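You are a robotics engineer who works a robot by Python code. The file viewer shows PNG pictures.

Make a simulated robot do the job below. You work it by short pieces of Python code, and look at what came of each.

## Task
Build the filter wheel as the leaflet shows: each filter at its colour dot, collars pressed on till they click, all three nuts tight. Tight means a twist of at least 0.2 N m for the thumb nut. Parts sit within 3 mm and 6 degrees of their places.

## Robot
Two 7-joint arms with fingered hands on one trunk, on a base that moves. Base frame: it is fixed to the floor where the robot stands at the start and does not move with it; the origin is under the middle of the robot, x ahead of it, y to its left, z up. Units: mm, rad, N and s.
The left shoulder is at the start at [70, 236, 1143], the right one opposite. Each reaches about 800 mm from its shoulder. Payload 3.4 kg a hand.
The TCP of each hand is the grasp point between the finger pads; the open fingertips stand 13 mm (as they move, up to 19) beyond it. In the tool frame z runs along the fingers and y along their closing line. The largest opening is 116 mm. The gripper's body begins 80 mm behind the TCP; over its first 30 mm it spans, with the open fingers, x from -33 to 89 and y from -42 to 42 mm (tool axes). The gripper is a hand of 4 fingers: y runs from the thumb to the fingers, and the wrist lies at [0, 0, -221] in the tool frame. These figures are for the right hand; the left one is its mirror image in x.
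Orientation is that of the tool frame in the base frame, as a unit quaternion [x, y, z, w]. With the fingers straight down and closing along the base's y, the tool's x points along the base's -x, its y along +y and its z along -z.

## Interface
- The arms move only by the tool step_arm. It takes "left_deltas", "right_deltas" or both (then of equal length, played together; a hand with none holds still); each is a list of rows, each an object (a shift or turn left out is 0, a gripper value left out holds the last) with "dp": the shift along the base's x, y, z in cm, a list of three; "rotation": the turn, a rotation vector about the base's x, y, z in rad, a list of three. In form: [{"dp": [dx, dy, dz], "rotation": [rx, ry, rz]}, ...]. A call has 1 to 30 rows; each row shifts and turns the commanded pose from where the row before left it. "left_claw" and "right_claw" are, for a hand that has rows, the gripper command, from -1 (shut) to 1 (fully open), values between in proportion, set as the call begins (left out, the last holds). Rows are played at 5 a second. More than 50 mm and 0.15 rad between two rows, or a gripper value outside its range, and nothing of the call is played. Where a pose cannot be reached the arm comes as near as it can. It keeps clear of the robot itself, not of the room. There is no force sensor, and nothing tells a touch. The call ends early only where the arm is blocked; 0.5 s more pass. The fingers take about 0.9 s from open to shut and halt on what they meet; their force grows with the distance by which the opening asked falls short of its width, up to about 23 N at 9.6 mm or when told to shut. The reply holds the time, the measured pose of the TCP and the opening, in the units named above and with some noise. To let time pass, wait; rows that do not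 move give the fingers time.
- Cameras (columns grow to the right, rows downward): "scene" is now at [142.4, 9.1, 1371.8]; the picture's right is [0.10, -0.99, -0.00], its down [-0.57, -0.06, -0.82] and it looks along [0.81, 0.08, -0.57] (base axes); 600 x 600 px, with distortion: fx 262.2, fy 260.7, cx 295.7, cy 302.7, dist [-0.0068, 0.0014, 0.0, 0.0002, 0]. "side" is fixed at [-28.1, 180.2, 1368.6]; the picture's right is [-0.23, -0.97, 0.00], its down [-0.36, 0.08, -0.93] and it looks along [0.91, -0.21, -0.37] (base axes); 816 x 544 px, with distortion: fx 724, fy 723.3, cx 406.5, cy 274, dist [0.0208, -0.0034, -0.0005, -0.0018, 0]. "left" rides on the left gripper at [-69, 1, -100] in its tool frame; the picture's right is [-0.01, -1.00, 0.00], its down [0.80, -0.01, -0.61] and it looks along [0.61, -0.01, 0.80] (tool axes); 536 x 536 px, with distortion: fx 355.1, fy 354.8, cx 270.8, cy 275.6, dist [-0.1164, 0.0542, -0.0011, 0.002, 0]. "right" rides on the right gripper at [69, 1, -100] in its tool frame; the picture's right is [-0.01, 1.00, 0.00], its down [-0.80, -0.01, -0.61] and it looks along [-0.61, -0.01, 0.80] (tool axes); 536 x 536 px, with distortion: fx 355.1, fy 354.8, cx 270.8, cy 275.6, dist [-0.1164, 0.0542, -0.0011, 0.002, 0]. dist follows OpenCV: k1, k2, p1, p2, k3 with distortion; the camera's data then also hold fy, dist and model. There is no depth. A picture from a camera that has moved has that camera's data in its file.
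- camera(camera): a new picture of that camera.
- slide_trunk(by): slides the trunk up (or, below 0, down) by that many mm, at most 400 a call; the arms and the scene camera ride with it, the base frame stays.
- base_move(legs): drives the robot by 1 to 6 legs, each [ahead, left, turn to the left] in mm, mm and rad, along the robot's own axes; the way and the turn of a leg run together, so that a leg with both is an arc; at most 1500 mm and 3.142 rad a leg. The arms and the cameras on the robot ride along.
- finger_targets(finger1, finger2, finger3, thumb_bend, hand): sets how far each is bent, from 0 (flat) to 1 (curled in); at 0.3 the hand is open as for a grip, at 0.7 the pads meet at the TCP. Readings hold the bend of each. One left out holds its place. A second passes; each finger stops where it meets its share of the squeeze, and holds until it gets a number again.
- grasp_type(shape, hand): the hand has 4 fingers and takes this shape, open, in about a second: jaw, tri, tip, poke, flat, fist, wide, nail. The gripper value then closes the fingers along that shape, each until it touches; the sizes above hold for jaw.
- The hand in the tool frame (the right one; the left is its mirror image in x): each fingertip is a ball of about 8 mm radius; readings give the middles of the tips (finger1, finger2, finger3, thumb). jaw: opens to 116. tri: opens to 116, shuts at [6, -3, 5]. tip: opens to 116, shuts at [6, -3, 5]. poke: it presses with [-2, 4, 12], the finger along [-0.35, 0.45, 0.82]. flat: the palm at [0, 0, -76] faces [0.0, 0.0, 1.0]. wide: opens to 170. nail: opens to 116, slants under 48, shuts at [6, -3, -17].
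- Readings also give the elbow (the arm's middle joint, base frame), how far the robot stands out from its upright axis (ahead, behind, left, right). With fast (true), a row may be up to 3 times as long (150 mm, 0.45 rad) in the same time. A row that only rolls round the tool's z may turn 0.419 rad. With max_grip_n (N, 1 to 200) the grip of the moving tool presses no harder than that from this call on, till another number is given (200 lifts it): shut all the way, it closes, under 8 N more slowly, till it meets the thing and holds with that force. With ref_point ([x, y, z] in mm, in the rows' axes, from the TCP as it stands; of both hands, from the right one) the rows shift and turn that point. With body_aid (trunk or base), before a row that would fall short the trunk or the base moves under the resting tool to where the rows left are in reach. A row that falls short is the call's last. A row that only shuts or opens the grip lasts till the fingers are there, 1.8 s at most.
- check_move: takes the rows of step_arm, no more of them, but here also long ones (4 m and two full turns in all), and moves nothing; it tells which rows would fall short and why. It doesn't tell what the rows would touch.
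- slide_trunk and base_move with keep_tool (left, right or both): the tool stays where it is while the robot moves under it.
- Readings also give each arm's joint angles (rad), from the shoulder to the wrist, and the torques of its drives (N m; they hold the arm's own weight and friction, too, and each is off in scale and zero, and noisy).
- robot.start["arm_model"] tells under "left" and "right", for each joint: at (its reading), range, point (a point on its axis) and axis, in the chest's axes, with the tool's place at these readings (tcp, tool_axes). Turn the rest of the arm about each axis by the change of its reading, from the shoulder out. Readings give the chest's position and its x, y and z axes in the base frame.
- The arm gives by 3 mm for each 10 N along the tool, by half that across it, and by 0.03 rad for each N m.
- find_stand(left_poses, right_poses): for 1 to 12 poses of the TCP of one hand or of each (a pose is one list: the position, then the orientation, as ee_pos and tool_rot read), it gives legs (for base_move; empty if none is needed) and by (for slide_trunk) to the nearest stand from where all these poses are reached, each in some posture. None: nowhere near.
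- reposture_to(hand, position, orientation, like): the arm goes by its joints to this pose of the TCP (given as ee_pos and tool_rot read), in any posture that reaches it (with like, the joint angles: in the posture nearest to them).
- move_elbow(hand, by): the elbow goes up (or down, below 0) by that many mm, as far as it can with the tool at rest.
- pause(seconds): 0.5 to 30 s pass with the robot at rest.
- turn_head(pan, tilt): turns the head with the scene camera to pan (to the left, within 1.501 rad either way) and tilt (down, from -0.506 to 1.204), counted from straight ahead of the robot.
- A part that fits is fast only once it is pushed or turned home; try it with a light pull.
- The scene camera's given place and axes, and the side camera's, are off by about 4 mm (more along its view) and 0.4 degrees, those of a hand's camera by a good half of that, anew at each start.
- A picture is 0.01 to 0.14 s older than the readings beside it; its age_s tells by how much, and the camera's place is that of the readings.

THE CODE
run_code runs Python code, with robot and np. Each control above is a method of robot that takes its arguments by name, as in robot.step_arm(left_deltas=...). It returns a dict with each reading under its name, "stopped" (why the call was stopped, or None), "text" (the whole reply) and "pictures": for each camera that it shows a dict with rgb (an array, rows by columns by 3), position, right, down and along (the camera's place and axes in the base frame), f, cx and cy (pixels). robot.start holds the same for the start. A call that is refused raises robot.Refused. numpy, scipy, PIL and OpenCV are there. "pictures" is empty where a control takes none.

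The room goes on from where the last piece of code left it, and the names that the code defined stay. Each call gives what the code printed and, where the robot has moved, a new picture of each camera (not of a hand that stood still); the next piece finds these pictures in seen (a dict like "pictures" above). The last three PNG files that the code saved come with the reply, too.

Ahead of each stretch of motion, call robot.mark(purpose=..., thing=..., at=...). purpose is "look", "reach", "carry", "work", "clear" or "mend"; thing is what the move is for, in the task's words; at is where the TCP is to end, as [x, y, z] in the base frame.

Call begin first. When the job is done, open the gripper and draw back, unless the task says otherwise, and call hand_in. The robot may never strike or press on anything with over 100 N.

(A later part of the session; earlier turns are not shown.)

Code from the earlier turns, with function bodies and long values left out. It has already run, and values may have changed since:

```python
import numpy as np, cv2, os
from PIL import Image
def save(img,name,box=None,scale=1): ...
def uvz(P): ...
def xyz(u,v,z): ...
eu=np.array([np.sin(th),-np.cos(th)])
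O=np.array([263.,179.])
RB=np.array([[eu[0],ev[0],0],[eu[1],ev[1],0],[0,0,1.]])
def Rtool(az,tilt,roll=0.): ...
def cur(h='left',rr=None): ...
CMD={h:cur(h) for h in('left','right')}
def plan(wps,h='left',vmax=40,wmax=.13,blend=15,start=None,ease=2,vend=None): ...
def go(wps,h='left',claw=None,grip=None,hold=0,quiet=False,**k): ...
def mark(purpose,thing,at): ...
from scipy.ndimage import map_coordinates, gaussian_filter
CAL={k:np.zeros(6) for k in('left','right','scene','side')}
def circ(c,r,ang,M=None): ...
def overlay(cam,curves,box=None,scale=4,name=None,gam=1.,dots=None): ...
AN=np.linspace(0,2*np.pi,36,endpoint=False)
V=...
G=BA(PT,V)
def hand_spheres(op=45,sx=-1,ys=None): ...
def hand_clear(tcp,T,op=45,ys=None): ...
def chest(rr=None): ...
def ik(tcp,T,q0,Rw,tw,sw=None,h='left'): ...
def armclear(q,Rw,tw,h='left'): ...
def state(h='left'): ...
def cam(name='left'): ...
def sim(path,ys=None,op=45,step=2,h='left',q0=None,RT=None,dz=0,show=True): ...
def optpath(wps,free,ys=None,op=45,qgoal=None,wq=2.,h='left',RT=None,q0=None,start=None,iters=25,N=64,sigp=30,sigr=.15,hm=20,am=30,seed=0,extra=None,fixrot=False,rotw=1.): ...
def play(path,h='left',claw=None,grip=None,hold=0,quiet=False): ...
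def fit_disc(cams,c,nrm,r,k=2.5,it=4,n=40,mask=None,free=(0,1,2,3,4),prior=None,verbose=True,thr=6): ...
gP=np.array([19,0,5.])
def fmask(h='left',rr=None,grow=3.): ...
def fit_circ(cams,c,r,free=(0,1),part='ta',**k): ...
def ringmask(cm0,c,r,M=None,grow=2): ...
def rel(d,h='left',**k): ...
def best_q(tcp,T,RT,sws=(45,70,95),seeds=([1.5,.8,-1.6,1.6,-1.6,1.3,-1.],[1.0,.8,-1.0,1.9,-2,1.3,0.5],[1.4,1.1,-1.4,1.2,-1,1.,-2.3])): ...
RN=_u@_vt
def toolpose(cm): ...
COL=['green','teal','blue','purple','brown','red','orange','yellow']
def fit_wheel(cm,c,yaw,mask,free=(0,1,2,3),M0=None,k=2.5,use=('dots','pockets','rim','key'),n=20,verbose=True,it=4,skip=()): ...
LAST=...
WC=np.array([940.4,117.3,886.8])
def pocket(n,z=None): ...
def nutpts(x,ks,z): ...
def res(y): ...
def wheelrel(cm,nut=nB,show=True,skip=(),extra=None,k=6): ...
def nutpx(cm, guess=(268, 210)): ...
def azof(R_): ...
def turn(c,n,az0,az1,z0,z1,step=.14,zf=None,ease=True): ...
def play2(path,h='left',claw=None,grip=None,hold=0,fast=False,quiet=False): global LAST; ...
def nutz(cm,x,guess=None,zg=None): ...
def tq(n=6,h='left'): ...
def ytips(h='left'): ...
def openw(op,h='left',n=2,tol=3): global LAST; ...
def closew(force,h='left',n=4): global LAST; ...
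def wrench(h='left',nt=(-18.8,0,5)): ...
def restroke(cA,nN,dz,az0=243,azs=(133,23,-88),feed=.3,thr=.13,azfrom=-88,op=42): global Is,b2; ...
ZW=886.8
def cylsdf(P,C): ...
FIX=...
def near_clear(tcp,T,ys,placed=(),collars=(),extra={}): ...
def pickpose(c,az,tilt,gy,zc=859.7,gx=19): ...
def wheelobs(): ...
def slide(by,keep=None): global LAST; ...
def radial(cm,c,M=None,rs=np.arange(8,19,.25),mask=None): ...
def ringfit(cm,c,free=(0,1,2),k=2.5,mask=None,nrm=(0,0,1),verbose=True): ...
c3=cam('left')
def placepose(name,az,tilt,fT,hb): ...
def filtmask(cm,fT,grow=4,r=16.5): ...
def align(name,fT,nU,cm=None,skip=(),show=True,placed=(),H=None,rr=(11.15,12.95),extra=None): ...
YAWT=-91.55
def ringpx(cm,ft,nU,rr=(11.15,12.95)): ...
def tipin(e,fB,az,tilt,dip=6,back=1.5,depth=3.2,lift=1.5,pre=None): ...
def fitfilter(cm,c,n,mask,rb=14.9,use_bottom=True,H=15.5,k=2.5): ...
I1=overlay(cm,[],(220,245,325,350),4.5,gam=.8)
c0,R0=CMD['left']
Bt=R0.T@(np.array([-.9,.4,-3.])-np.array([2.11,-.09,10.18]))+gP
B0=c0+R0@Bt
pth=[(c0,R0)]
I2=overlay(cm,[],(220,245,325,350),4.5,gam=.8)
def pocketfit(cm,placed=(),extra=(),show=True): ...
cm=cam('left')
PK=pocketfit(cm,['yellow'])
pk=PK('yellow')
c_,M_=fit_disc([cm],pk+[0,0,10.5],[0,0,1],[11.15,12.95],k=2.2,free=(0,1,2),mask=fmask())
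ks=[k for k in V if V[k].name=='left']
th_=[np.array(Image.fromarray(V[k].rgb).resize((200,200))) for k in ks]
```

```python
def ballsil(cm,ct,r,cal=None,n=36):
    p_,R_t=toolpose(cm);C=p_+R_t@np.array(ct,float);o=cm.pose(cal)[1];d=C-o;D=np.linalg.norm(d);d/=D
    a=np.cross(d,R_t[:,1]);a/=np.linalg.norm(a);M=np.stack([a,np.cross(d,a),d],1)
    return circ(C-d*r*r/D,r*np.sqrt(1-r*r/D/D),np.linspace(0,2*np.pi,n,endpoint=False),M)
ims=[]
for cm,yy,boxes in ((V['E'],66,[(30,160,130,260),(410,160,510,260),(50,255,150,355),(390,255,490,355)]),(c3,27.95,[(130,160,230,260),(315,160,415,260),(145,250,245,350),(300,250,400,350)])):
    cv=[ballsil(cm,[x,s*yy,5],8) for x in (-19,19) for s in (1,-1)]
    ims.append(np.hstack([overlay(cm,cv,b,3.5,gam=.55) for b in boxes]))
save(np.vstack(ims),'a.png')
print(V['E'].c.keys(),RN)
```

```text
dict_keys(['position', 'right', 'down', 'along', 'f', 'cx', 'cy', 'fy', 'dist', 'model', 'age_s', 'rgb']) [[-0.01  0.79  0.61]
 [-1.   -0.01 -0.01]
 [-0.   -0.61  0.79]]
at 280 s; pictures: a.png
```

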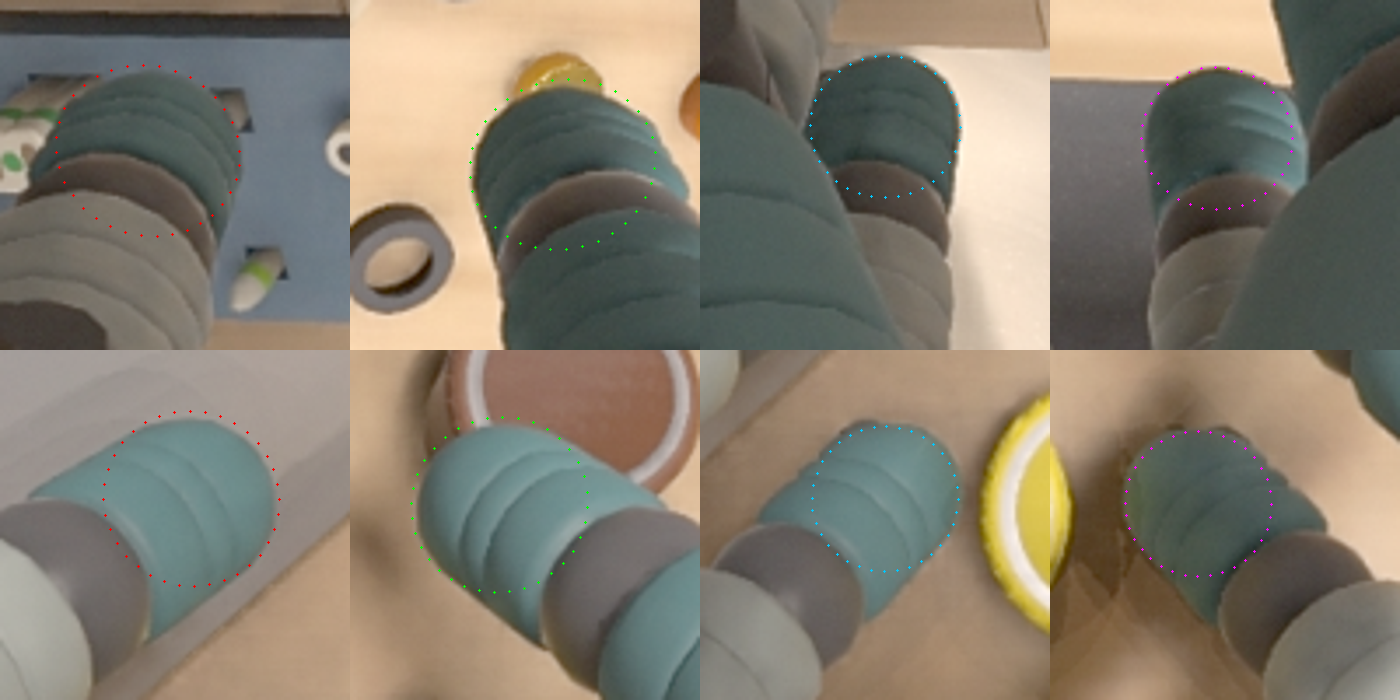

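```python
bend=lambda y:float(np.interp(y,[8,32,44,66],[.70,.54,.45,.3]))
G['purple']=np.array([733.6,545.7,865.2]);G['brown']=np.array([670.,542.4,865.2])
ZG=849.2+13
tP,TP=pickpose(G['purple'],35,54,10,zc=ZG);preP=tP+[-22,-22,45]
print(hand_clear(tP,TP,ys=[8,35.5,15.5,26]),hand_clear(preP,TP,36))
p0,R0=CMD['left']
wps=[(p0+[0,0,45],Rtool(-6,52)),(np.array([740,220,1080.]),Rtool(10,45)),(np.array([540,370,1110.]),Rtool(25,48)),(np.array([600,490,1010.]),Rtool(33,53)),(preP+[-35,-10,25],TP),(preP,TP)]
pathP=optpath(wps,[1,2,3,4],op=36,iters=35,hm=33,am=33,sigp=35,qgoal=[1.6,1.75,-2.0,1.4,-1.4,.3,-1.7],wq=1.)
q=sim(pathP,op=36,step=2)
q2=sim(plan([(tP,TP)],start=(preP,TP),vmax=15),ys=[8,35.5,15.5,26],step=2,q0=q)
```

```text
{'obs': np.float64(27.699257874332012), 'wall': np.float64(10.983404903356814), 'table': np.float64(18.177334775988356), 'rw': np.float64(604.454799632667)} {'obs': np.float64(3.8514415214358593), 'wall': np.float64(25.031056284600595), 'table': np.float64(64.14166995553069), 'rw': np.float64(626.454799632667)}
cost 70.4 arm 2 hand 3 jm 0.23 err 3.4 [ 1.87  1.89 -2.03  1.53 -1.74  0.45 -1.47]
0 [924.  64. 916.] e 0.0 [ 1.02  1.24 -1.32  2.18 -2.62  0.73 -0.6 ] sw 93 arm 40 {'obs': 3, 'wall': 454, 'table': 55}
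2 [913.  77. 963.] e 0.4 [ 1.15  1.31 -1.27  2.23 -2.33  0.85 -0.75] sw 94 arm 69 {'obs': 29, 'wall': 443, 'table': 103}
4 [ 873.  121. 1022.] e 0.4 [ 1.29  1.47 -1.16  2.28 -1.97  1.03 -0.92] sw 94 arm 109 {'obs': 56, 'wall': 402, 'table': 164}
6 [ 828.  169. 1073.] e 0.3 [ 1.41  1.59 -1.05  2.25 -1.7   1.24 -1.08] sw 97 arm 140 {'obs': 101, 'wall': 356, 'table': 217}
8 [ 773.  218. 1111.] e 0.2 [ 1.49  1.74 -0.97  2.2  -1.52  1.39 -1.22] sw 101 arm 160 {'obs': 122, 'wall': 309, 'table': 257}
10 [ 704.  264. 1127.] e 0.2 [ 1.56  2.   -0.99  2.18 -1.36  1.4  -1.4 ] sw 104 arm 159 {'obs': 83, 'wall': 264, 'table': 273}
12 [ 634.  309. 1136.] e 0.2 [ 1.64  2.19 -1.02  2.09 -1.26  1.46 -1.6 ] sw 109 arm 150 {'obs': 45, 'wall': 220, 'table': 283}
14 [ 566.  356. 1144.] e 0.2 [ 1.69  2.3  -1.03  1.93 -1.21  1.54 -1.78] sw 115 arm 145 {'obs': 34, 'wall': 175, 'table': 289}
16 [ 531.  422. 1114.] e 0.3 [ 1.75  2.33 -1.18  1.73 -1.25  1.45 -1.97] sw 115 arm 132 {'obs': 32, 'wall': 111, 'table': 256}
18 [ 555.  477. 1057.] e 0.2 [ 1.87  2.3  -1.45  1.63 -1.27  1.18 -2.05] sw 112 arm 105 {'obs': 33, 'wall': 59, 'table': 193}
20 [ 614.  500. 1004.] e 0.2 [ 2.    2.26 -1.75  1.61 -1.27  0.84 -2.04] sw 108 arm 78 {'obs': 61, 'wall': 38, 'table': 133}
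22 [681. 513. 955.] e 0.4 [ 1.99  2.09 -1.98  1.59 -1.42  0.54 -1.84] sw 97 arm 47 {'obs': 30, 'wall': 29, 'table': 86}
24 [723. 520. 926.] e 0.1 [ 1.88  1.89 -2.04  1.53 -1.75  0.45 -1.47] sw 87 arm 4 {'obs': 4, 'wall': 25, 'table': 64}
0 [723. 520. 926.] e 0.0 [ 1.88  1.89 -2.04  1.53 -1.75  0.45 -1.47] sw 87 arm 4 {'obs': 4, 'wall': 33, 'table': 63}
2 [729. 526. 913.] e 0.1 [ 1.87  1.84 -2.09  1.48 -1.7   0.4  -1.48] sw 84 arm 12 {'obs': 13, 'wall': 27, 'table': 51}
4 [739. 535. 893.] e 0.1 [ 1.87  1.75 -2.18  1.38 -1.59  0.31 -1.54] sw 78 arm 18 {'obs': 28, 'wall': 17, 'table': 31}
6 [745. 542. 881.] e 0.0 [ 1.87  1.69 -2.25  1.31 -1.46  0.25 -1.62] sw 74 arm 20 {'obs': 28, 'wall': 11, 'table': 18}
at 280 s; pictures: none, as the robot has not moved
```

```python
RT=chest()
def evalpose(p,T,ys=None,op=36,q0=(1.8,1.85,-2.05,1.45,-1.5,.4,-1.6),sw=80,RT=None):
    RT=RT or chest();hc=hand_clear(p,T,op,ys);q,e=ik(p,T,np.array(q0),*RT,sw);return round(hc['obs']),round(hc['wall']),armclear(q,*RT)[0],round(e,1)
out=[]
for az in (22,26,30):
  for tilt in (54,58):
    for du in (-50,-35):
      for dv in (-20,-12):
        T=Rtool(az,tilt);p=tP+[du,dv,36];ev=evalpose(p,T);out.append((min(ev[:3]),az,tilt,du,dv,ev))
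for o in sorted(out,reverse=True)[:6]: print(o)
for az in (30,32,35):
    for tilt in (52,55,58):
        p,T=pickpose(G['purple'],az,tilt,10,zc=ZG);print(az,tilt,evalpose(p,T,ys=[8,35.5,15.5,26],sw=74))
```

```text
Traceback (most recent call last):
  File "code143", line 10, in <module>
    T=Rtool(az,tilt);p=tP+[du,dv,36];ev=evalpose(p,T);out.append((min(ev[:3]),az,tilt,du,dv,ev))
                                        ~~~~~~~~^^^^^
  File "code143", line 4, in evalpose
    RT=RT or chest();hc=hand_clear(p,T,op,ys);q,e=ik(p,T,np.array(q0),*RT,sw);return round(hc['obs']),round(hc['wall']),armclear(q,*RT)[0],round(e,1)
             ~~~~~^^
  File "code27", line 3, in chest
    rr=rr or LAST;A_=RB.T@np.array(rr['chest axes']).T;u,s,vt=np.linalg.svd(A_);return u@vt,uvz(rr['chest position'])
                                                                                            ~~~^^^^^^^^^^^^^^^^^^^^^^
  File "code5", line 5, in uvz
    def uvz(P): P=np.array(P,float); return np.array([(P[:2]-O)@eu,(P[:2]-O)@ev,P[2]])
                                                                   ~~~~~~~~~^~~
ValueError: matmul: Input operand 1 has a mismatch in its core dimension 0, with gufunc signature (n?,k),(k,m?)->(n?,m?) (size 4 is different from 2)
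at 280 s; pictures: none, as the robot has not moved
```

```python
ev=RB[:2,1].copy();print(eu,ev,RB,O,uvz(xyz(100,200,3)),cur()[0])
def search():
    out=[]
    for az in (22,26,30):
      for tilt in (54,58):
        for du in (-50,-35):
          for dv in (-20,-12):
            T=Rtool(az,tilt);p=tP+[du,dv,36];e_=evalpose(p,T);out.append((min(e_[:3]),az,tilt,du,dv,e_))
    for o in sorted(out,reverse=True)[:6]: print(o)
    for az in (30,32,35):
        for tilt in (52,55,58):
            p,T=pickpose(G['purple'],az,tilt,10,zc=ZG);print(az,tilt,evalpose(p,T,ys=[8,35.5,15.5,26],sw=74))
search()
```

```text
[ 0.71 -0.71] [0.71 0.71] [[ 0.71  0.71  0.  ]
 [-0.71  0.71  0.  ]
 [ 0.    0.    1.  ]] [263. 179.] [100. 200.   3.] [925.35  65.11 916.2 ]
(21, 30, 58, -35, -20, (29, 21, 36, np.float64(0.0)))
(21, 30, 58, -50, -20, (27, 21, 44, np.float64(0.0)))
(20, 30, 54, -50, -20, (28, 20, 39, np.float64(0.0)))
(19, 30, 54, -35, -20, (29, 19, 29, np.float64(0.0)))
(18, 26, 58, -35, -20, (31, 18, 47, np.float64(0.0)))
(18, 26, 58, -50, -20, (27, 18, 52, np.float64(0.0)))
30 52 (29, 8, 26, np.float64(0.0))
30 55 (28, 8, 29, np.float64(0.0))
30 58 (26, 9, 22, np.float64(0.0))
32 52 (29, 9, 22, np.float64(0.0))
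32 55 (27, 10, 27, np.float64(0.0))
32 58 (26, 11, 20, np.float64(0.0))
35 52 (29, 10, 16, np.float64(0.0))
35 55 (27, 12, 22, np.float64(0.0))
35 58 (25, 13, 16, np.float64(0.0))
at 280 s; pictures: none, as the robot has not moved
```

```python
tP,TP=pickpose(G['purple'],32,55,10,zc=ZG);preP=tP+[-45,-20,36];TpP=Rtool(30,56.5)
p0,R0=CMD['left']
wps=[(p0+[0,0,45],Rtool(-6,52)),(np.array([760,220,1100.]),Rtool(10,45)),(np.array([540,370,1130.]),Rtool(20,48)),(np.array([570,485,1030.]),Rtool(27,53)),(preP+[-45,-10,35],TpP),(preP,TpP)]
pathP=optpath(wps,[1,2,3,4],op=36,iters=35,hm=33,am=33,sigp=30,qgoal=[1.6,1.85,-1.9,1.45,-1.4,.4,-1.7],wq=1.)
q=sim(pathP,op=36,step=2)
q2=sim(plan([(tP+[-4,-3,18],TP),(tP,TP)],start=(preP,TpP),vmax=15),ys=[8,35.5,15.5,26],step=2,q0=q)
```

```text
cost 63.0 arm 35 hand 3 jm 0.23 err 2.6 [ 1.95  1.97 -2.1   1.5  -1.41  0.42 -1.92]
0 [924.  64. 916.] e 0.0 [ 1.02  1.24 -1.32  2.18 -2.62  0.73 -0.6 ] sw 93 arm 40 {'obs': 3, 'wall': 454, 'table': 55}
2 [913.  77. 963.] e 0.3 [ 1.15  1.31 -1.27  2.23 -2.34  0.84 -0.74] sw 94 arm 68 {'obs': 28, 'wall': 443, 'table': 102}
4 [ 874.  120. 1020.] e 0.3 [ 1.28  1.48 -1.17  2.29 -1.98  0.98 -0.93] sw 94 arm 108 {'obs': 56, 'wall': 402, 'table': 162}
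6 [ 830.  169. 1071.] e 0.3 [ 1.39  1.63 -1.06  2.26 -1.69  1.16 -1.09] sw 96 arm 143 {'obs': 98, 'wall': 356, 'table': 215}
8 [ 777.  218. 1110.] e 0.2 [ 1.47  1.78 -0.98  2.2  -1.49  1.3  -1.24] sw 100 arm 161 {'obs': 120, 'wall': 308, 'table': 256}
10 [ 712.  264. 1130.] e 0.2 [ 1.54  2.01 -0.99  2.17 -1.34  1.34 -1.4 ] sw 103 arm 160 {'obs': 84, 'wall': 264, 'table': 276}
12 [ 644.  309. 1143.] e 0.2 [ 1.62  2.19 -1.    2.09 -1.24  1.41 -1.57] sw 108 arm 153 {'obs': 48, 'wall': 220, 'table': 288}
14 [ 578.  357. 1151.] e 0.2 [ 1.67  2.29 -1.02  1.93 -1.2   1.48 -1.74] sw 114 arm 148 {'obs': 34, 'wall': 174, 'table': 295}
16 [ 539.  423. 1126.] e 0.3 [ 1.74  2.33 -1.16  1.74 -1.22  1.4  -1.93] sw 115 arm 134 {'obs': 32, 'wall': 110, 'table': 266}
18 [ 553.  479. 1069.] e 0.2 [ 1.83  2.31 -1.41  1.65 -1.28  1.15 -2.03] sw 111 arm 112 {'obs': 33, 'wall': 59, 'table': 206}
20 [ 606.  500. 1011.] e 0.3 [ 1.86  2.25 -1.66  1.68 -1.4   0.84 -1.95] sw 103 arm 101 {'obs': 49, 'wall': 42, 'table': 148}
22 [664. 513. 953.] e 0.2 [ 1.89  2.1  -1.91  1.61 -1.46  0.58 -1.89] sw 95 arm 50 {'obs': 32, 'wall': 29, 'table': 91}
24 [700. 521. 917.] e 0.1 [ 1.95  1.97 -2.1   1.5  -1.41  0.42 -1.92] sw 89 arm 40 {'obs': 28, 'wall': 21, 'table': 54}
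0 [700. 521. 917.] e 0.0 [ 1.95  1.97 -2.1   1.5  -1.41  0.42 -1.92] sw 89 arm 40 {'obs': 33, 'wall': 29, 'table': 53}
2 [713. 526. 911.] e 0.0 [ 1.95  1.91 -2.13  1.45 -1.41  0.39 -1.88] sw 86 arm 36 {'obs': 36, 'wall': 24, 'table': 48}
4 [733. 535. 901.] e 0.1 [ 1.95  1.8  -2.21  1.37 -1.38  0.34 -1.83] sw 82 arm 30 {'obs': 35, 'wall': 16, 'table': 38}
6 [744. 540. 885.] e 0.1 [ 1.97  1.72 -2.32  1.3  -1.25  0.27 -1.9 ] sw 76 arm 28 {'obs': 30, 'wall': 11, 'table': 22}
7 [745. 541. 881.] e 0.0 [ 1.99  1.71 -2.36  1.28 -1.2   0.25 -1.93] sw 75 arm 27 {'obs': 27, 'wall': 10, 'table': 18}
at 280 s; pictures: none, as the robot has not moved
```

```python
mark('reach','purple filter',tP)
r=play(pathP,hold=1)
state();print(hand_clear(*cur(),36))
c2=cam('left');fm=fmask()
def ringfit(cm,c,mask,k=4,free=(0,1),verbose=True,nrm=(0,0,1)):
    c=fit_circ([cm],c,14.6,k=k,free=(0,1),mask=mask,verbose=False,part='tf')[:3] if k>3 else np.array(c,float)
    best=None
    for dx in (-1.2,0,1.2):
        for dy in (-1.2,0,1.2):
            cc,MM=fit_disc([cm],c+[dx,dy,0],nrm,[11.15,12.95],k=1.6,free=(0,1),mask=mask,verbose=False,it=2)
            rs,pr=radial(cm,cc,MM,np.array([10.2,12.05,13.8]),mask);sc_=np.linalg.norm(pr[1]-(pr[0]+pr[2])/2)
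            if best is None or sc_>best[0]: best=(sc_,cc)
    return fit_disc([cm],best[1],nrm,[11.15,12.95],k=1.6,free=free,mask=mask,verbose=verbose)
cP,_=ringfit(c2,G['purple'],fm,k=2);cB,_=ringfit(c2,G['brown'],fm,k=2)
overlay(c2,[circ(cP,11.15,AN),circ(cP,12.95,AN),circ(cB,11.15,AN)],None,1.8,'a.png')
```

```text
t=285.2 tcp [700.3 520.3 915. ] err [ 0.7 -0.5 -1.6] [-1. -3.  1.] open 36.1 q [ 1.96  1.98 -2.09  1.5  -1.42  0.43 -1.91] elb [ 322.  222. 1095.] cz 1142.6
swivel 90 armclear 40 fk off [ 3.   1.6 -2.9] shoulder [ 454.  -15. 1142.] elbow [ 320.  220. 1096.]
{'obs': np.float64(27.025106261030444), 'wall': np.float64(21.645826274180877), 'table': np.float64(52.185788881579356), 'rw': np.float64(651.0017649437434)}
 disc [732.78 545.49 865.2 ] n [0. 0. 1.] med 0.62 63
 disc [668.54 542.54 865.2 ] n [0. 0. 1.] med 0.13 38
at 285 s; pictures: scene, left, side, a.png
```

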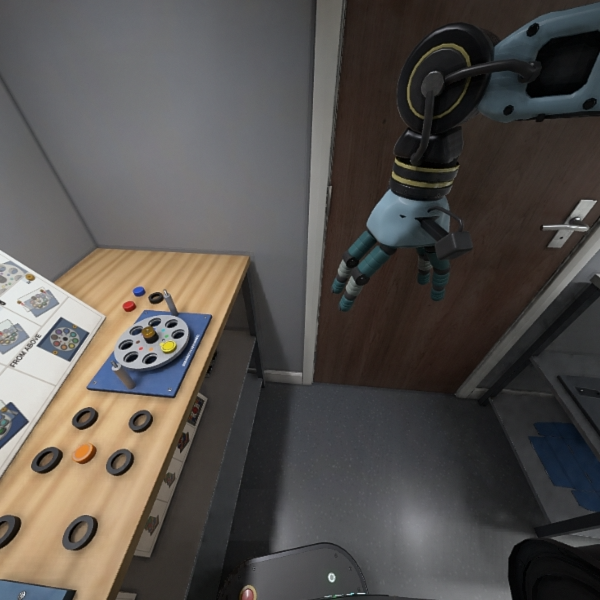

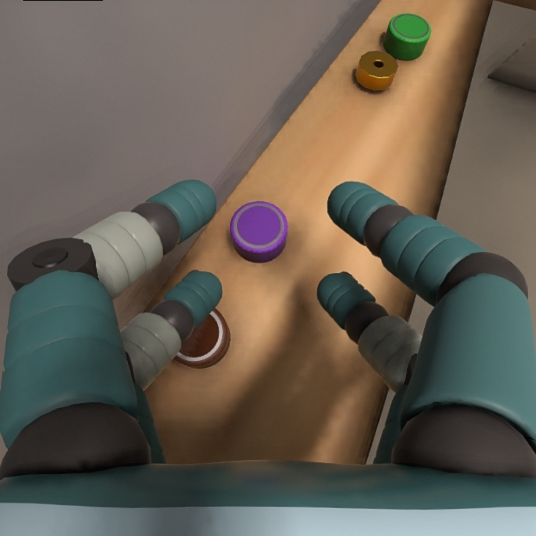

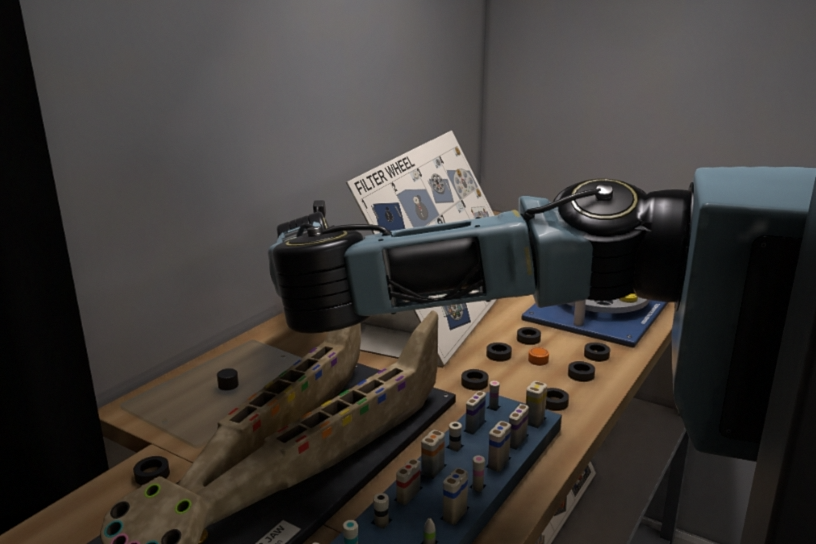

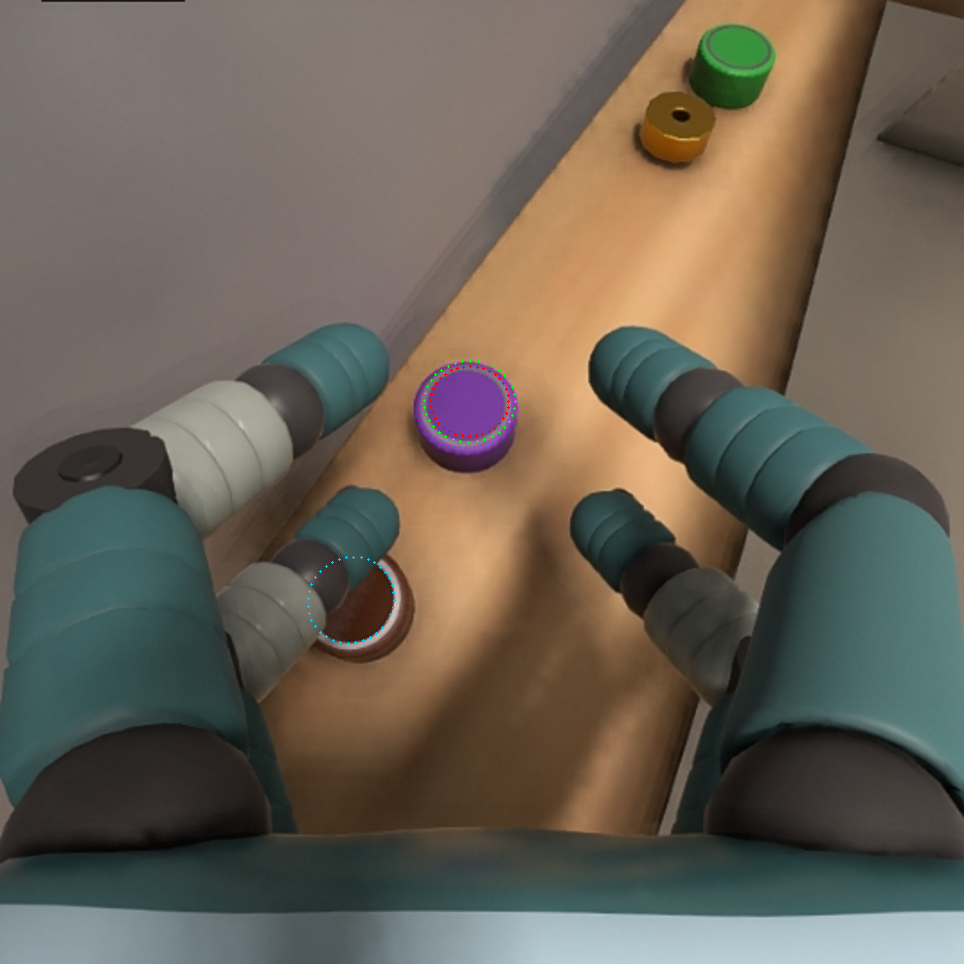

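```python
def ringfit(cm,c,mask,rng=4.,free=(0,1),verbose=True,nrm=(0,0,1)):
    n=np.array(nrm,float);n/=np.linalg.norm(n);a=np.cross([0,1,0] if abs(n[1])<.9 else [1,0,0],n);a/=np.linalg.norm(a);M=np.stack([a,np.cross(n,a),n],1)
    an=np.linspace(0,2*np.pi,36,endpoint=False);f=cm.rgb.astype(float);c=np.array(c,float)
    U=np.array([cm.proj(circ(c,r_,an,M)) for r_ in (8.5,10.2,12.05,13.7)]);ok=mask(cm,U[2])&mask(cm,U[3]);U=U[:,ok]
    J=np.stack([cm.proj(c+M[:,i])[0]-cm.proj(c)[0] for i in (0,1)]);gs=np.arange(-rng,rng+.01,.25);D=np.array([(x_,y_) for x_ in gs for y_ in gs]);X=U[None]+(D@J)[:,None,None]
    I=np.stack([map_coordinates(f[...,i],[X[...,1],X[...,0]],order=1,mode='nearest') for i in range(3)],-1)
    I=I/(I.sum(-1,keepdims=True)+30);nr=lambda v:np.linalg.norm(v,axis=-1)
    s=(np.minimum(nr(I[:,2]-I[:,1]),nr(I[:,2]-I[:,3]))-nr(I[:,0]-I[:,1])-.5*nr(I[:,3]-I[:,1])).mean(1);d=D[s.argmax()]
    return fit_disc([cm],c+M[:,:2]@d,n,[11.15,12.95],k=1.3,free=free,mask=mask,verbose=verbose)
cP,_=ringfit(c2,G['purple'],fm);cB,_=ringfit(c2,G['brown'],fm);cG,_=ringfit(c2,np.r_[G['green'][:2],865.2],fm,rng=6)
ringfit(c2,cP,fm,free=(0,1,2))
pc,Rc_=toolpose(c2);print('cmd-cam',CMD['left'][0]-pc)
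save(np.hstack([overlay(c2,[circ(cP,11.15,AN),circ(cP,12.95,AN)],(220,190,300,270),6),overlay(c2,[circ(cG,11.15,AN),circ(cG,12.95,AN)],(350,5,440,95),6*80/90)]),'a.png')
V['p2']=c2
```

```text
disc [730.94 545.65 865.2 ] n [0. 0. 1.] med 0.12 76
 disc [668.54 542.54 865.2 ] n [0. 0. 1.] med 0.13 38
 disc [921.78 539.65 865.2 ] n [0. 0. 1.] med 0.32 24
 disc [731.05 545.72 864.94] n [0. 0. 1.] med 0.11 78
cmd-cam [-0.43 -0.31  2.17]
at 285 s; pictures: a.png
```

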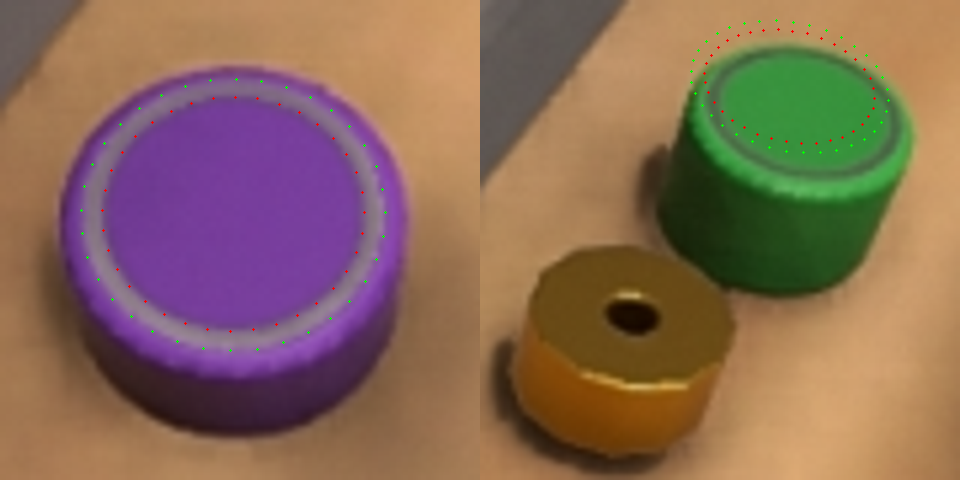

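```python
def ftarget(y1=None,y2=None,y3=None,y4=None,h='left'):
    global LAST
    kw={k:bend(y) for k,y in zip(('finger1','finger2','finger3','thumb_bend'),(y1,y2,y3,y4)) if y is not None}
    LAST=robot.finger_targets(hand=h,**kw);print('tips',ytips(h),LAST['clock'])
G['purple']=np.array([731.,545.7,865.]);dcam=np.array([-.4,-.3,1.7])
tP,TP=pickpose(G['purple'],32,55,10,zc=ZG)
ftarget(8,36,16)
tgt=tP+dcam
r=go([(tgt+[-4,-3,18],TP),(tgt,TP)],vmax=16,blend=8,hold=1)
def pinchrel(c0,gy=0,gx=19,rng=4):
    cm=cam('left');pc,Rc_=toolpose(cm);c_,M_=ringfit(cm,c0,fmask(),free=(0,1,2),rng=rng)
    e=c_-(pc+Rc_@np.array([gx,gy,5.]));y_=Rc_[:,1];d_=np.cross(y_,[0,0,1]);d_/=np.linalg.norm(d_)
    print('filter top rel. pinch: along',round(e@d_,2),'y',round(e@y_,2),'up',round(e[2],2),'| tool',pc.round(1),'tips',ytips())
    return cm,c_,e
c3,c_,e=pinchrel(G['purple'],10)
print(hand_clear(*cur(),ys=np.abs(ytips())))
overlay(c3,[circ(c_,11.15,AN)],(100,150,410,430),3,'a.png')
```

```text
tips [  9.5  35.1 -16.7 -25.8] 287.1
t=288.8 tcp [742.9 542.6 881.8] err [ 1.2  2.1 -0.5] [-1. -4.  1.] open 19.2 q [ 1.92  1.71 -2.3   1.29 -1.17  0.25 -1.96] elb [ 384.  249. 1122.] cz 1143.7
 disc [732.28 545.23 864.59] n [0. 0. 1.] med 0.12 80
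filter top rel. pinch: along -1.77 y -0.55 up 1.03 | tool [744.5 541.8 882. ] tips [  8.   35.1 -16.7 -25.8]
{'obs': np.float64(29.076874467271843), 'wall': np.float64(8.578399803146453), 'table': np.float64(19.104606613197802), 'rw': np.float64(607.7915115616462)}
at 289 s; pictures: scene, left, side, a.png
```

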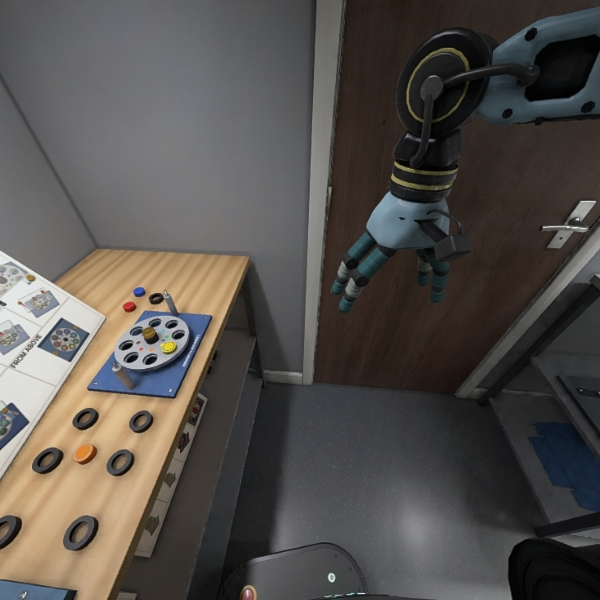

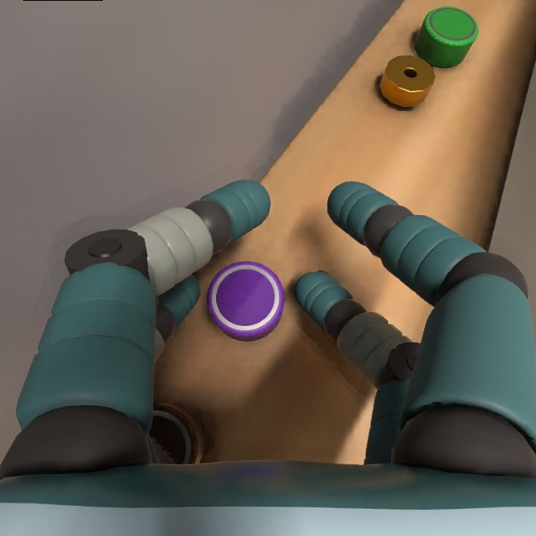

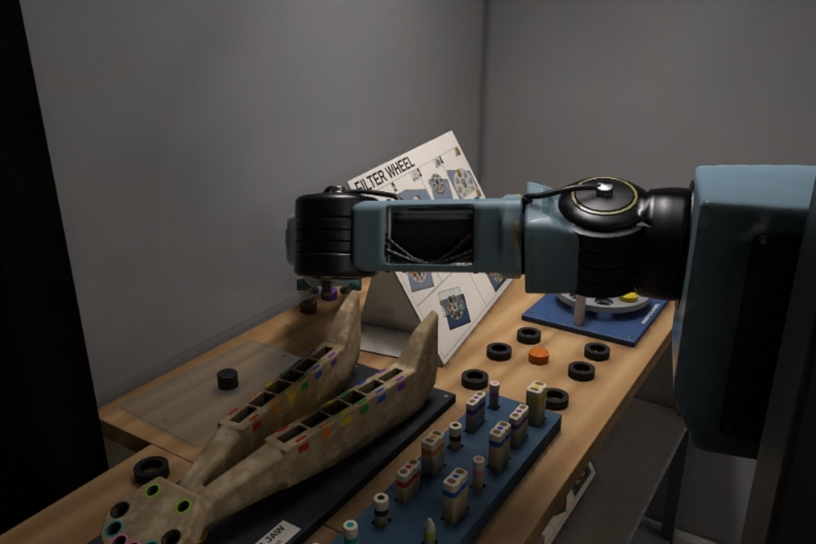

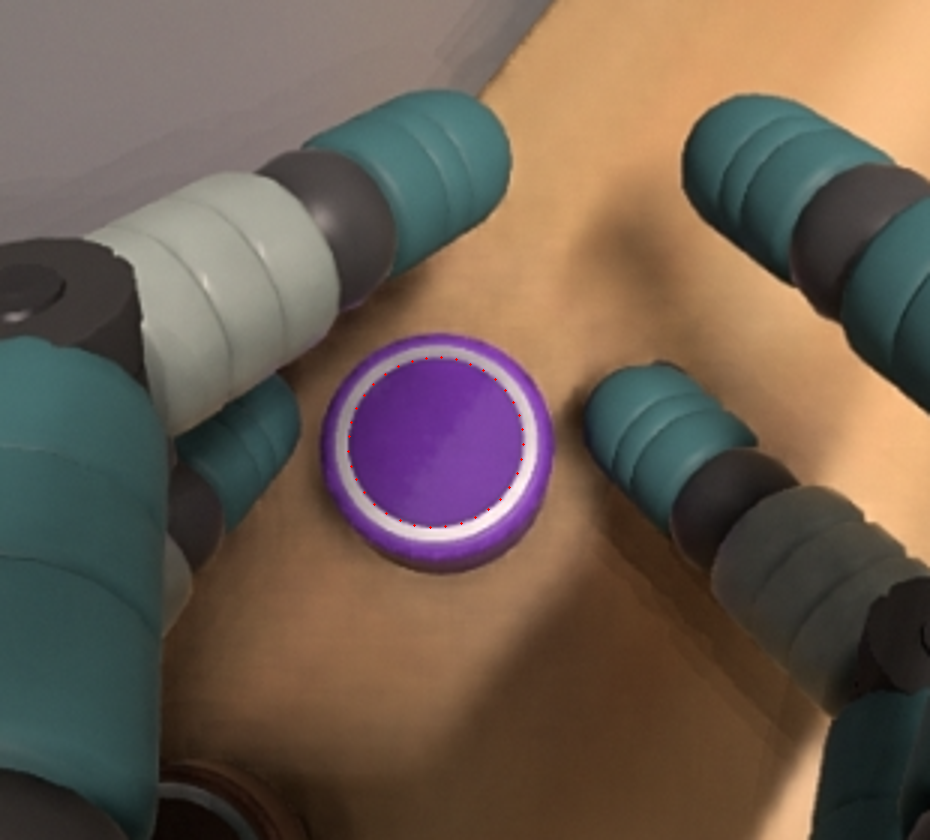

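```python
def daz(az): return np.array([np.cos(np.radians(az)),np.sin(np.radians(az)),0])
rel(-1.8*daz(32)+[0,0,-2.3],vmax=3)
closew(12,n=5)
c4,c_,e=pinchrel(c_,0,rng=9)
I1=overlay(c4,[circ(c_,11.15,AN)],(180,220,340,380),3.2)
pc,Rc_=toolpose(c4);fT=Rc_.T@(c_-pc);nU=Rc_.T@np.array([0,0,1.]);print(fT,nU)
mark('carry','purple filter',pocket('purple'))
r=rel([-14,-8,22],vmax=14,hold=1)
pc,Rc_=toolpose(cam('left'));c5,c5_,e=pinchrel(pc+Rc_@fT,0)
I2=overlay(c5,[],(180,220,340,380),3.2);save(np.hstack([I1,I2]),'a.png')
```

```text
t=289.5 tcp [742.8 541.5 881. ] err [2.6 2.  1. ] [-2. -2. -1.] open 19.2 q [ 1.92  1.72 -2.3   1.3  -1.17  0.24 -1.96] elb [ 377.  249. 1119.] cz 1143.7
closed [  4.1  29.  -11.   -7.4] 295.4
 disc [732.19 543.97 865.94] n [0. 0. 1.] med 0.09 66
filter top rel. pinch: along -0.51 y 8.85 up 3.39 | tool [743.  540.3 881. ] tips [  4.1  29.  -11.   -7.4]
[16.49  8.85  2.64] [-0.82 -0.   -0.57]
t=296.8 tcp [727.8 533.3 902.1] err [1.7 1.7 0.1] [-2. -2. -1.] open 7.0 q [ 1.8   1.81 -2.1   1.4  -1.36  0.3  -1.82] elb [ 359.  238. 1123.] cz 1146.5
 disc [716.93 536.29 886.76] n [0. 0. 1.] med 0.1 66
filter top rel. pinch: along -0.51 y 8.83 up 3.38 | tool [727.7 532.7 901.8] tips [  4.1  29.  -11.   -7.4]
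at 297 s; pictures: scene, left, side, a.png
```

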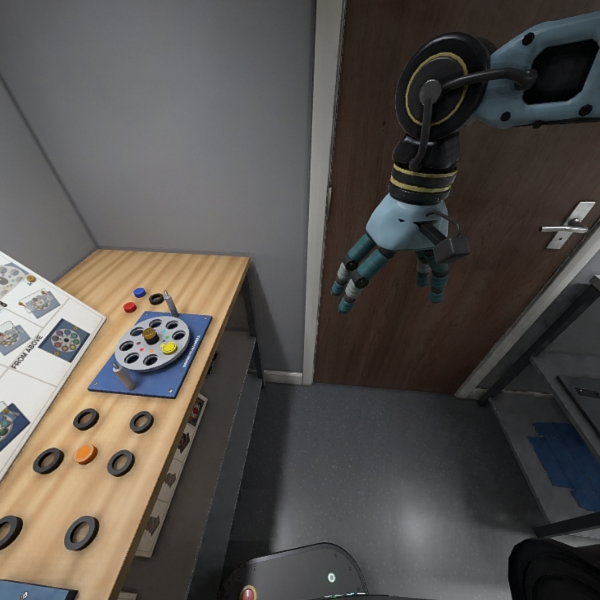

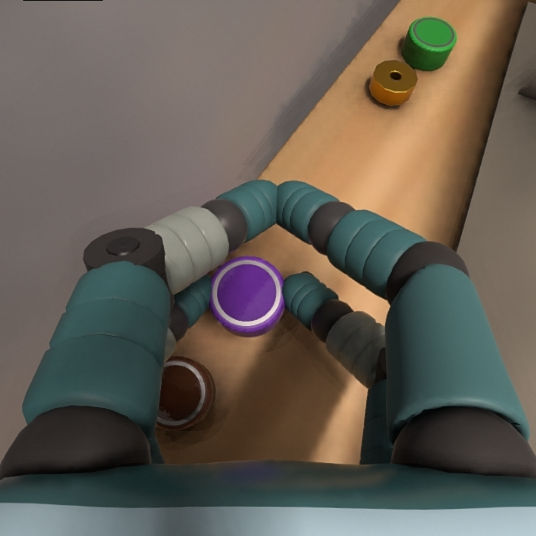

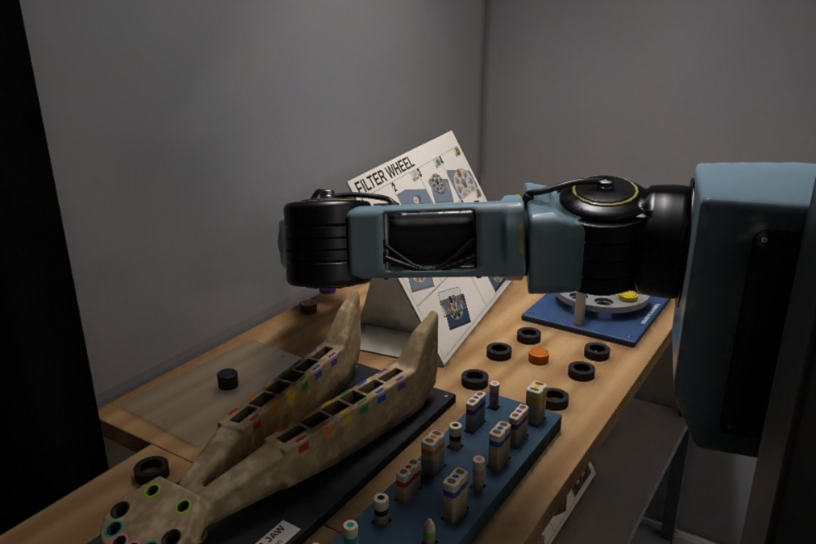

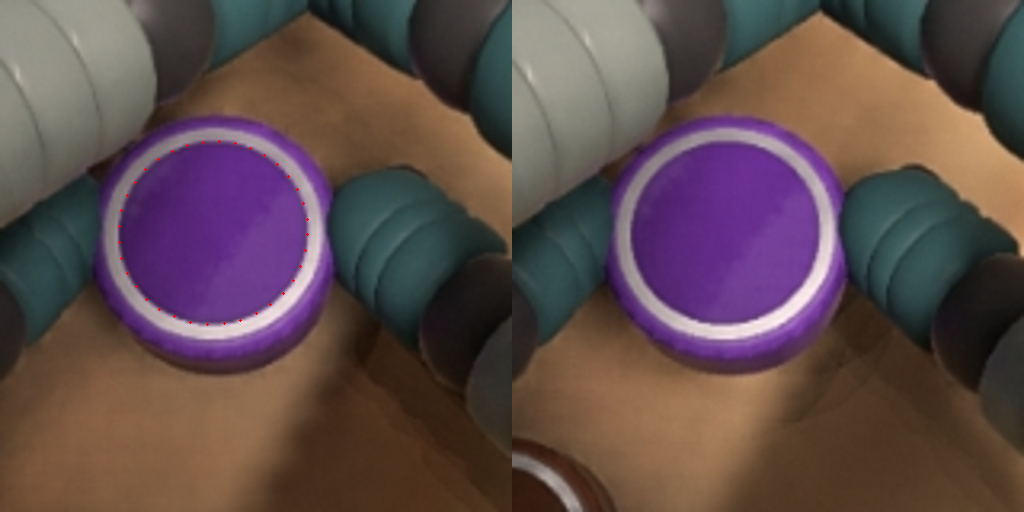

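```python
ZF=ZW-6
def near_clear(tcp,T,ys,placed=(),collars=(),extra={}):
    H=hand_spheres(45,-1,ys);Pw=H[:,:3]@T.T+tcp;C=dict(FIX);C.update(extra)
    for n in placed: C[n]=(*pocket(n)[:2],15,ZF+16)
    for n in collars: C['c'+n]=(*pocket(n)[:2],19,ZW+12)
    d=cylsdf(Pw,list(C.values()))-H[:,3,None];j=d.min(0).argmin()
    return round(float(d.min()),1),list(C)[j]
def azscan(name,tilt,fT,yss,placed,azs=range(-100,100,5),thr=3):
    for az in azs:
        p,T=placepose(name,az,tilt,fT,-3);c=min(near_clear(p,T,ys,placed) for ys in yss);o=hand_clear(p,T,ys=yss[-1])['obs']
        if c[0]>thr and o>thr: print(az,c,round(o),end=' | ')
    print()
ysH=[4,29,11,7.4];ysO=[4,35,17,7.4]
azscan('purple',55,fT,[ysH,ysO],['yellow'])
for az in (-40,-30,60,65):
    p,T=placepose('purple',az,55,fT,0);print(az,best_q(p,T,chest(),sws=(70,95),seeds=([1.3,.8,-1.4,1.8,-1.4,.9,-.2],[1.0,1.2,-1.3,2.,-2,.9,-1])))
```

```text
-100 (14.0, 'nut') 11 | -95 (12.7, 'nut') 8 | -90 (11.8, 'nut') 6 | -85 (11.1, 'nut') 5 | -80 (10.8, 'nut') 6 | -75 (10.8, 'nut') 7 | -70 (11.2, 'nut') 10 | -65 (11.9, 'nut') 14 | -60 (13.0, 'nut') 19 | -55 (14.0, 'hub') 25 | -50 (12.4, 'hub') 32 | -45 (10.9, 'hub') 40 | -40 (9.8, 'hub') 48 | -35 (7.8, 'hub') 54 | -30 (5.0, 'hub') 51 | 45 (5.1, 'nut') 32 | 50 (8.8, 'nut') 33 | 55 (12.9, 'nut') 32 | 60 (16.1, 'nut') 28 | 65 (13.4, 'nut') 24 | 70 (9.5, 'nut') 20 | 75 (6.0, 'nut') 17 | 80 (3.2, 'nut') 15 | 
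-40 (0.24, 95, 36, array([ 1.05,  1.13, -1.18,  1.4 , -0.96,  0.81, -2.65]))
-30 (np.float64(0.28), 70, 70, array([ 1.8 ,  1.15, -2.19,  1.56, -0.52,  0.41, -2.72]))
60 (np.float64(0.44), 70, 97, array([ 1.69,  0.61, -2.05,  1.61, -2.42,  1.49,  0.44]))
65 (0.45, 70, 101, array([ 1.68,  0.56, -2.03,  1.54, -2.37,  1.54,  0.47]))
at 297 s; pictures: none, as the robot has not moved
```

```python
pP,TP=placepose('purple',58,55,fT,12)
ext=np.array([[24,9,7,19.]])
wps=[(np.array([655,512,950.]),Rtool(30,55)),(np.array([565,480,1050.]),Rtool(30,54)),(np.array([545,370,1135.]),Rtool(35,52)),(np.array([770,220,1090.]),Rtool(48,54)),(pP+[-12,-5,60],TP),(pP,TP)]
pathC=optpath(wps,[0,1,2,3],ys=ysH,extra=ext,iters=35,hm=33,am=33,sigp=25,sigr=.08)
q=sim(pathC,ys=ysH,step=2)
```

```text
cost 51.6 arm 29 hand 10 jm 0.05 err 6.4 [ 1.33  0.72 -1.53  1.66 -2.71  1.63  0.17]
0 [726. 532. 902.] e 0.0 [ 1.8   1.81 -2.1   1.4  -1.36  0.3  -1.82] sw 79 arm 31 {'obs': 33, 'wall': 20, 'table': 39}
2 [697. 515. 940.] e 0.3 [ 1.86  1.98 -1.97  1.5  -1.3   0.51 -1.95] sw 89 arm 37 {'obs': 35, 'wall': 34, 'table': 75}
4 [639. 492. 992.] e 0.2 [ 1.82  2.18 -1.73  1.65 -1.3   0.76 -1.96] sw 98 arm 77 {'obs': 39, 'wall': 56, 'table': 126}
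6 [ 573.  472. 1034.] e 0.1 [ 1.75  2.35 -1.52  1.76 -1.31  0.95 -1.92] sw 102 arm 125 {'obs': 40, 'wall': 77, 'table': 171}
8 [ 533.  421. 1080.] e 0.3 [ 1.68  2.52 -1.32  1.96 -1.3   1.1  -1.79] sw 104 arm 147 {'obs': 37, 'wall': 129, 'table': 219}
10 [ 552.  352. 1112.] e 0.3 [ 1.82  2.53 -1.18  2.22 -1.42  1.33 -1.5 ] sw 114 arm 121 {'obs': 33, 'wall': 199, 'table': 254}
12 [ 623.  318. 1117.] e 0.2 [ 1.7   2.33 -1.12  2.3  -1.5   1.32 -1.15] sw 107 arm 144 {'obs': 34, 'wall': 231, 'table': 259}
14 [ 703.  304. 1112.] e 0.3 [ 1.57  2.03 -1.08  2.24 -1.63  1.34 -0.87] sw 101 arm 157 {'obs': 55, 'wall': 243, 'table': 253}
16 [ 780.  282. 1097.] e 0.2 [ 1.48  1.72 -1.07  2.17 -1.83  1.4  -0.61] sw 99 arm 159 {'obs': 77, 'wall': 266, 'table': 238}
18 [ 844.  245. 1065.] e 0.4 [ 1.41  1.43 -1.14  2.16 -2.15  1.51 -0.31] sw 98 arm 115 {'obs': 101, 'wall': 307, 'table': 206}
20 [ 904.  205. 1027.] e 0.4 [ 1.37  1.09 -1.26  2.04 -2.47  1.67 -0.08] sw 98 arm 74 {'obs': 102, 'wall': 354, 'table': 167}
22 [957. 173. 976.] e 0.3 [ 1.32  0.79 -1.38  1.79 -2.69  1.72  0.06] sw 98 arm 74 {'obs': 62, 'wall': 390, 'table': 113}
24 [975. 170. 930.] e 0.0 [ 1.26  0.71 -1.44  1.66 -2.76  1.65  0.12] sw 98 arm 71 {'obs': 33, 'wall': 393, 'table': 67}
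at 297 s; pictures: none, as the robot has not moved
```

```python
cands=[]
for seed,wps in enumerate([
 [(np.array([655,512,950.]),Rtool(28,54)),(np.array([570,485,1060.]),Rtool(22,47)),(np.array([590,400,1170.]),Rtool(20,42)),(np.array([800,240,1090.]),Rtool(42,48)),(pP+[-12,-5,60],TP),(pP,TP)],
 [(np.array([655,512,950.]),Rtool(28,54)),(np.array([560,470,1030.]),Rtool(22,48)),(np.array([545,350,1120.]),Rtool(15,44)),(np.array([790,230,1080.]),Rtool(40,50)),(pP+[-12,-5,60],TP),(pP,TP)]]):
    pc_=optpath(wps,[0,1,2,3],ys=ysH,extra=ext,iters=35,hm=33,am=33,sigp=25,sigr=.12,seed=seed,rotw=.5);cands.append(pc_)
    q=sim(pc_,ys=ysH,step=3)
```

```text
cost 43.2 arm 29 hand 10 jm 0.21 err 4.5 [ 1.41  0.72 -1.64  1.66 -2.65  1.61  0.22]
0 [726. 532. 902.] e 0.0 [ 1.8   1.81 -2.1   1.4  -1.36  0.3  -1.82] sw 79 arm 31 {'obs': 33, 'wall': 20, 'table': 39}
3 [701. 506. 985.] e 0.2 [ 1.91  1.97 -1.85  1.47 -1.21  0.73 -2.02] sw 97 arm 37 {'obs': 35, 'wall': 38, 'table': 118}
6 [ 700.  507. 1105.] e 0.4 [ 1.86  1.79 -1.41  1.37 -1.51  1.23 -1.64] sw 112 arm 99 {'obs': 32, 'wall': 37, 'table': 242}
9 [ 749.  434. 1182.] e 0.3 [ 1.9   1.6  -1.24  1.58 -1.82  1.53 -1.29] sw 118 arm 141 {'obs': 43, 'wall': 115, 'table': 324}
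12 [ 811.  339. 1148.] e 0.2 [ 1.83  1.49 -1.31  1.86 -1.94  1.57 -0.91] sw 107 arm 136 {'obs': 56, 'wall': 211, 'table': 290}
15 [ 873.  259. 1081.] e 0.2 [ 1.7   1.29 -1.42  2.   -2.18  1.56 -0.44] sw 96 arm 113 {'obs': 100, 'wall': 295, 'table': 221}
18 [ 940.  190. 1008.] e 0.3 [ 1.56  0.91 -1.56  1.87 -2.49  1.66  0.04] sw 90 arm 98 {'obs': 86, 'wall': 372, 'table': 145}
21 [975. 170. 930.] e 0.0 [ 1.42  0.71 -1.65  1.66 -2.64  1.61  0.23] sw 89 arm 94 {'obs': 33, 'wall': 393, 'table': 67}
cost 48.3 arm 28 hand 10 jm 0.12 err 4.3 [ 1.28  0.71 -1.47  1.66 -2.74  1.65  0.14]
0 [726. 532. 902.] e 0.0 [ 1.8   1.81 -2.1   1.4  -1.36  0.3  -1.82] sw 79 arm 31 {'obs': 33, 'wall': 20, 'table': 39}
3 [669. 497. 966.] e 0.3 [ 1.86  2.01 -1.8   1.48 -1.27  0.85 -2.04] sw 96 arm 49 {'obs': 37, 'wall': 46, 'table': 104}
6 [ 567.  453. 1015.] e 0.2 [ 1.75  2.18 -1.46  1.6  -1.32  1.34 -2.02] sw 104 arm 120 {'obs': 38, 'wall': 87, 'table': 160}
9 [ 534.  359. 1072.] e 0.3 [ 1.68  2.35 -1.2   1.92 -1.26  1.59 -1.77] sw 108 arm 145 {'obs': 36, 'wall': 179, 'table': 220}
12 [ 629.  293. 1081.] e 0.3 [ 1.64  2.24 -1.16  2.21 -1.33  1.44 -1.33] sw 103 arm 148 {'obs': 37, 'wall': 246, 'table': 227}
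15 [ 745.  258. 1060.] e 0.3 [ 1.51  1.89 -1.18  2.28 -1.67  1.29 -0.86] sw 96 arm 159 {'obs': 68, 'wall': 283, 'table': 206}
18 [ 857.  216. 1031.] e 0.5 [ 1.41  1.39 -1.24  2.19 -2.21  1.45 -0.33] sw 95 arm 107 {'obs': 89, 'wall': 333, 'table': 174}
21 [955. 172. 975.] e 0.4 [ 1.34  0.81 -1.42  1.81 -2.66  1.7   0.07] sw 97 arm 77 {'obs': 61, 'wall': 391, 'table': 112}
23 [975. 170. 930.] e 0.0 [ 1.28  0.71 -1.47  1.66 -2.74  1.65  0.14] sw 96 arm 75 {'obs': 33, 'wall': 393, 'table': 67}
at 297 s; pictures: none, as the robot has not moved
```

```python
r=play(cands[0],hold=1)
def align(name,fT,nU,placed=(),cm=None,H=16.,extra=(),show=True,freez=False):
    cm=cm or cam('left');p_,R_t=toolpose(cm);fm=fmask()
    c,_=ringfit(cm,p_+R_t@fT,fm,rng=2.5,nrm=R_t@nU,free=(0,1,2),verbose=False);ftz=R_t.T@(c-p_)
    if not freez:
        o=cm.pose()[1];d=c-o;c=o+d*((p_+R_t@fT-o)@(R_t@nU))/(d@(R_t@nU))
    ft=R_t.T@(c-p_);n_=R_t@nU
    PK=pocketfit(cm,placed,extra=[ringmask(cm,c,16.5,grow=4),ringmask(cm,c-H*n_,16.5,grow=4)]+list(extra),show=show);pk=PK(name);e=c-H*n_-pk
    if show: print('top in tool',ft.round(2),ftz.round(2),'px',cm.proj(c)[0].round(2),'axis',n_.round(3),'bottom rel. pocket',e.round(2),'tool',p_.round(1))
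    return cm,e,ft,pk
cm,e,ft,pk=align('purple',fT,nU,['yellow'])
p_,R_t=toolpose(cm);cb=p_+R_t@(ft-15.3*nU)
overlay(cm,[circ(pk,15.2,AN),circ(cb,14.9,AN)],(170,220,330,380),5,'a.png',gam=.7)
```

```text
t=304.5 tcp [976.4 169.6 929.7] err [ 1.8 -0.3 -0.1] [ 1.  0. -1.] open 7.0 q [ 1.4   0.72 -1.61  1.66 -2.66  1.62  0.21] elb [ 633.  193. 1106.] cz 1145.2
 wheel [939.66 118.08 887.54 -91.41   0.     0.  ] med 0.16 n 72
top in tool [16.27  8.77  2.95] [16.19  8.76  2.85] px [246.39 290.64] axis [ 0. -0.  1.] bottom rel. pocket [ 4.22 -0.01 11.24] tool [977.7 170.4 929.8]
at 305 s; pictures: scene, left, side, a.png
```

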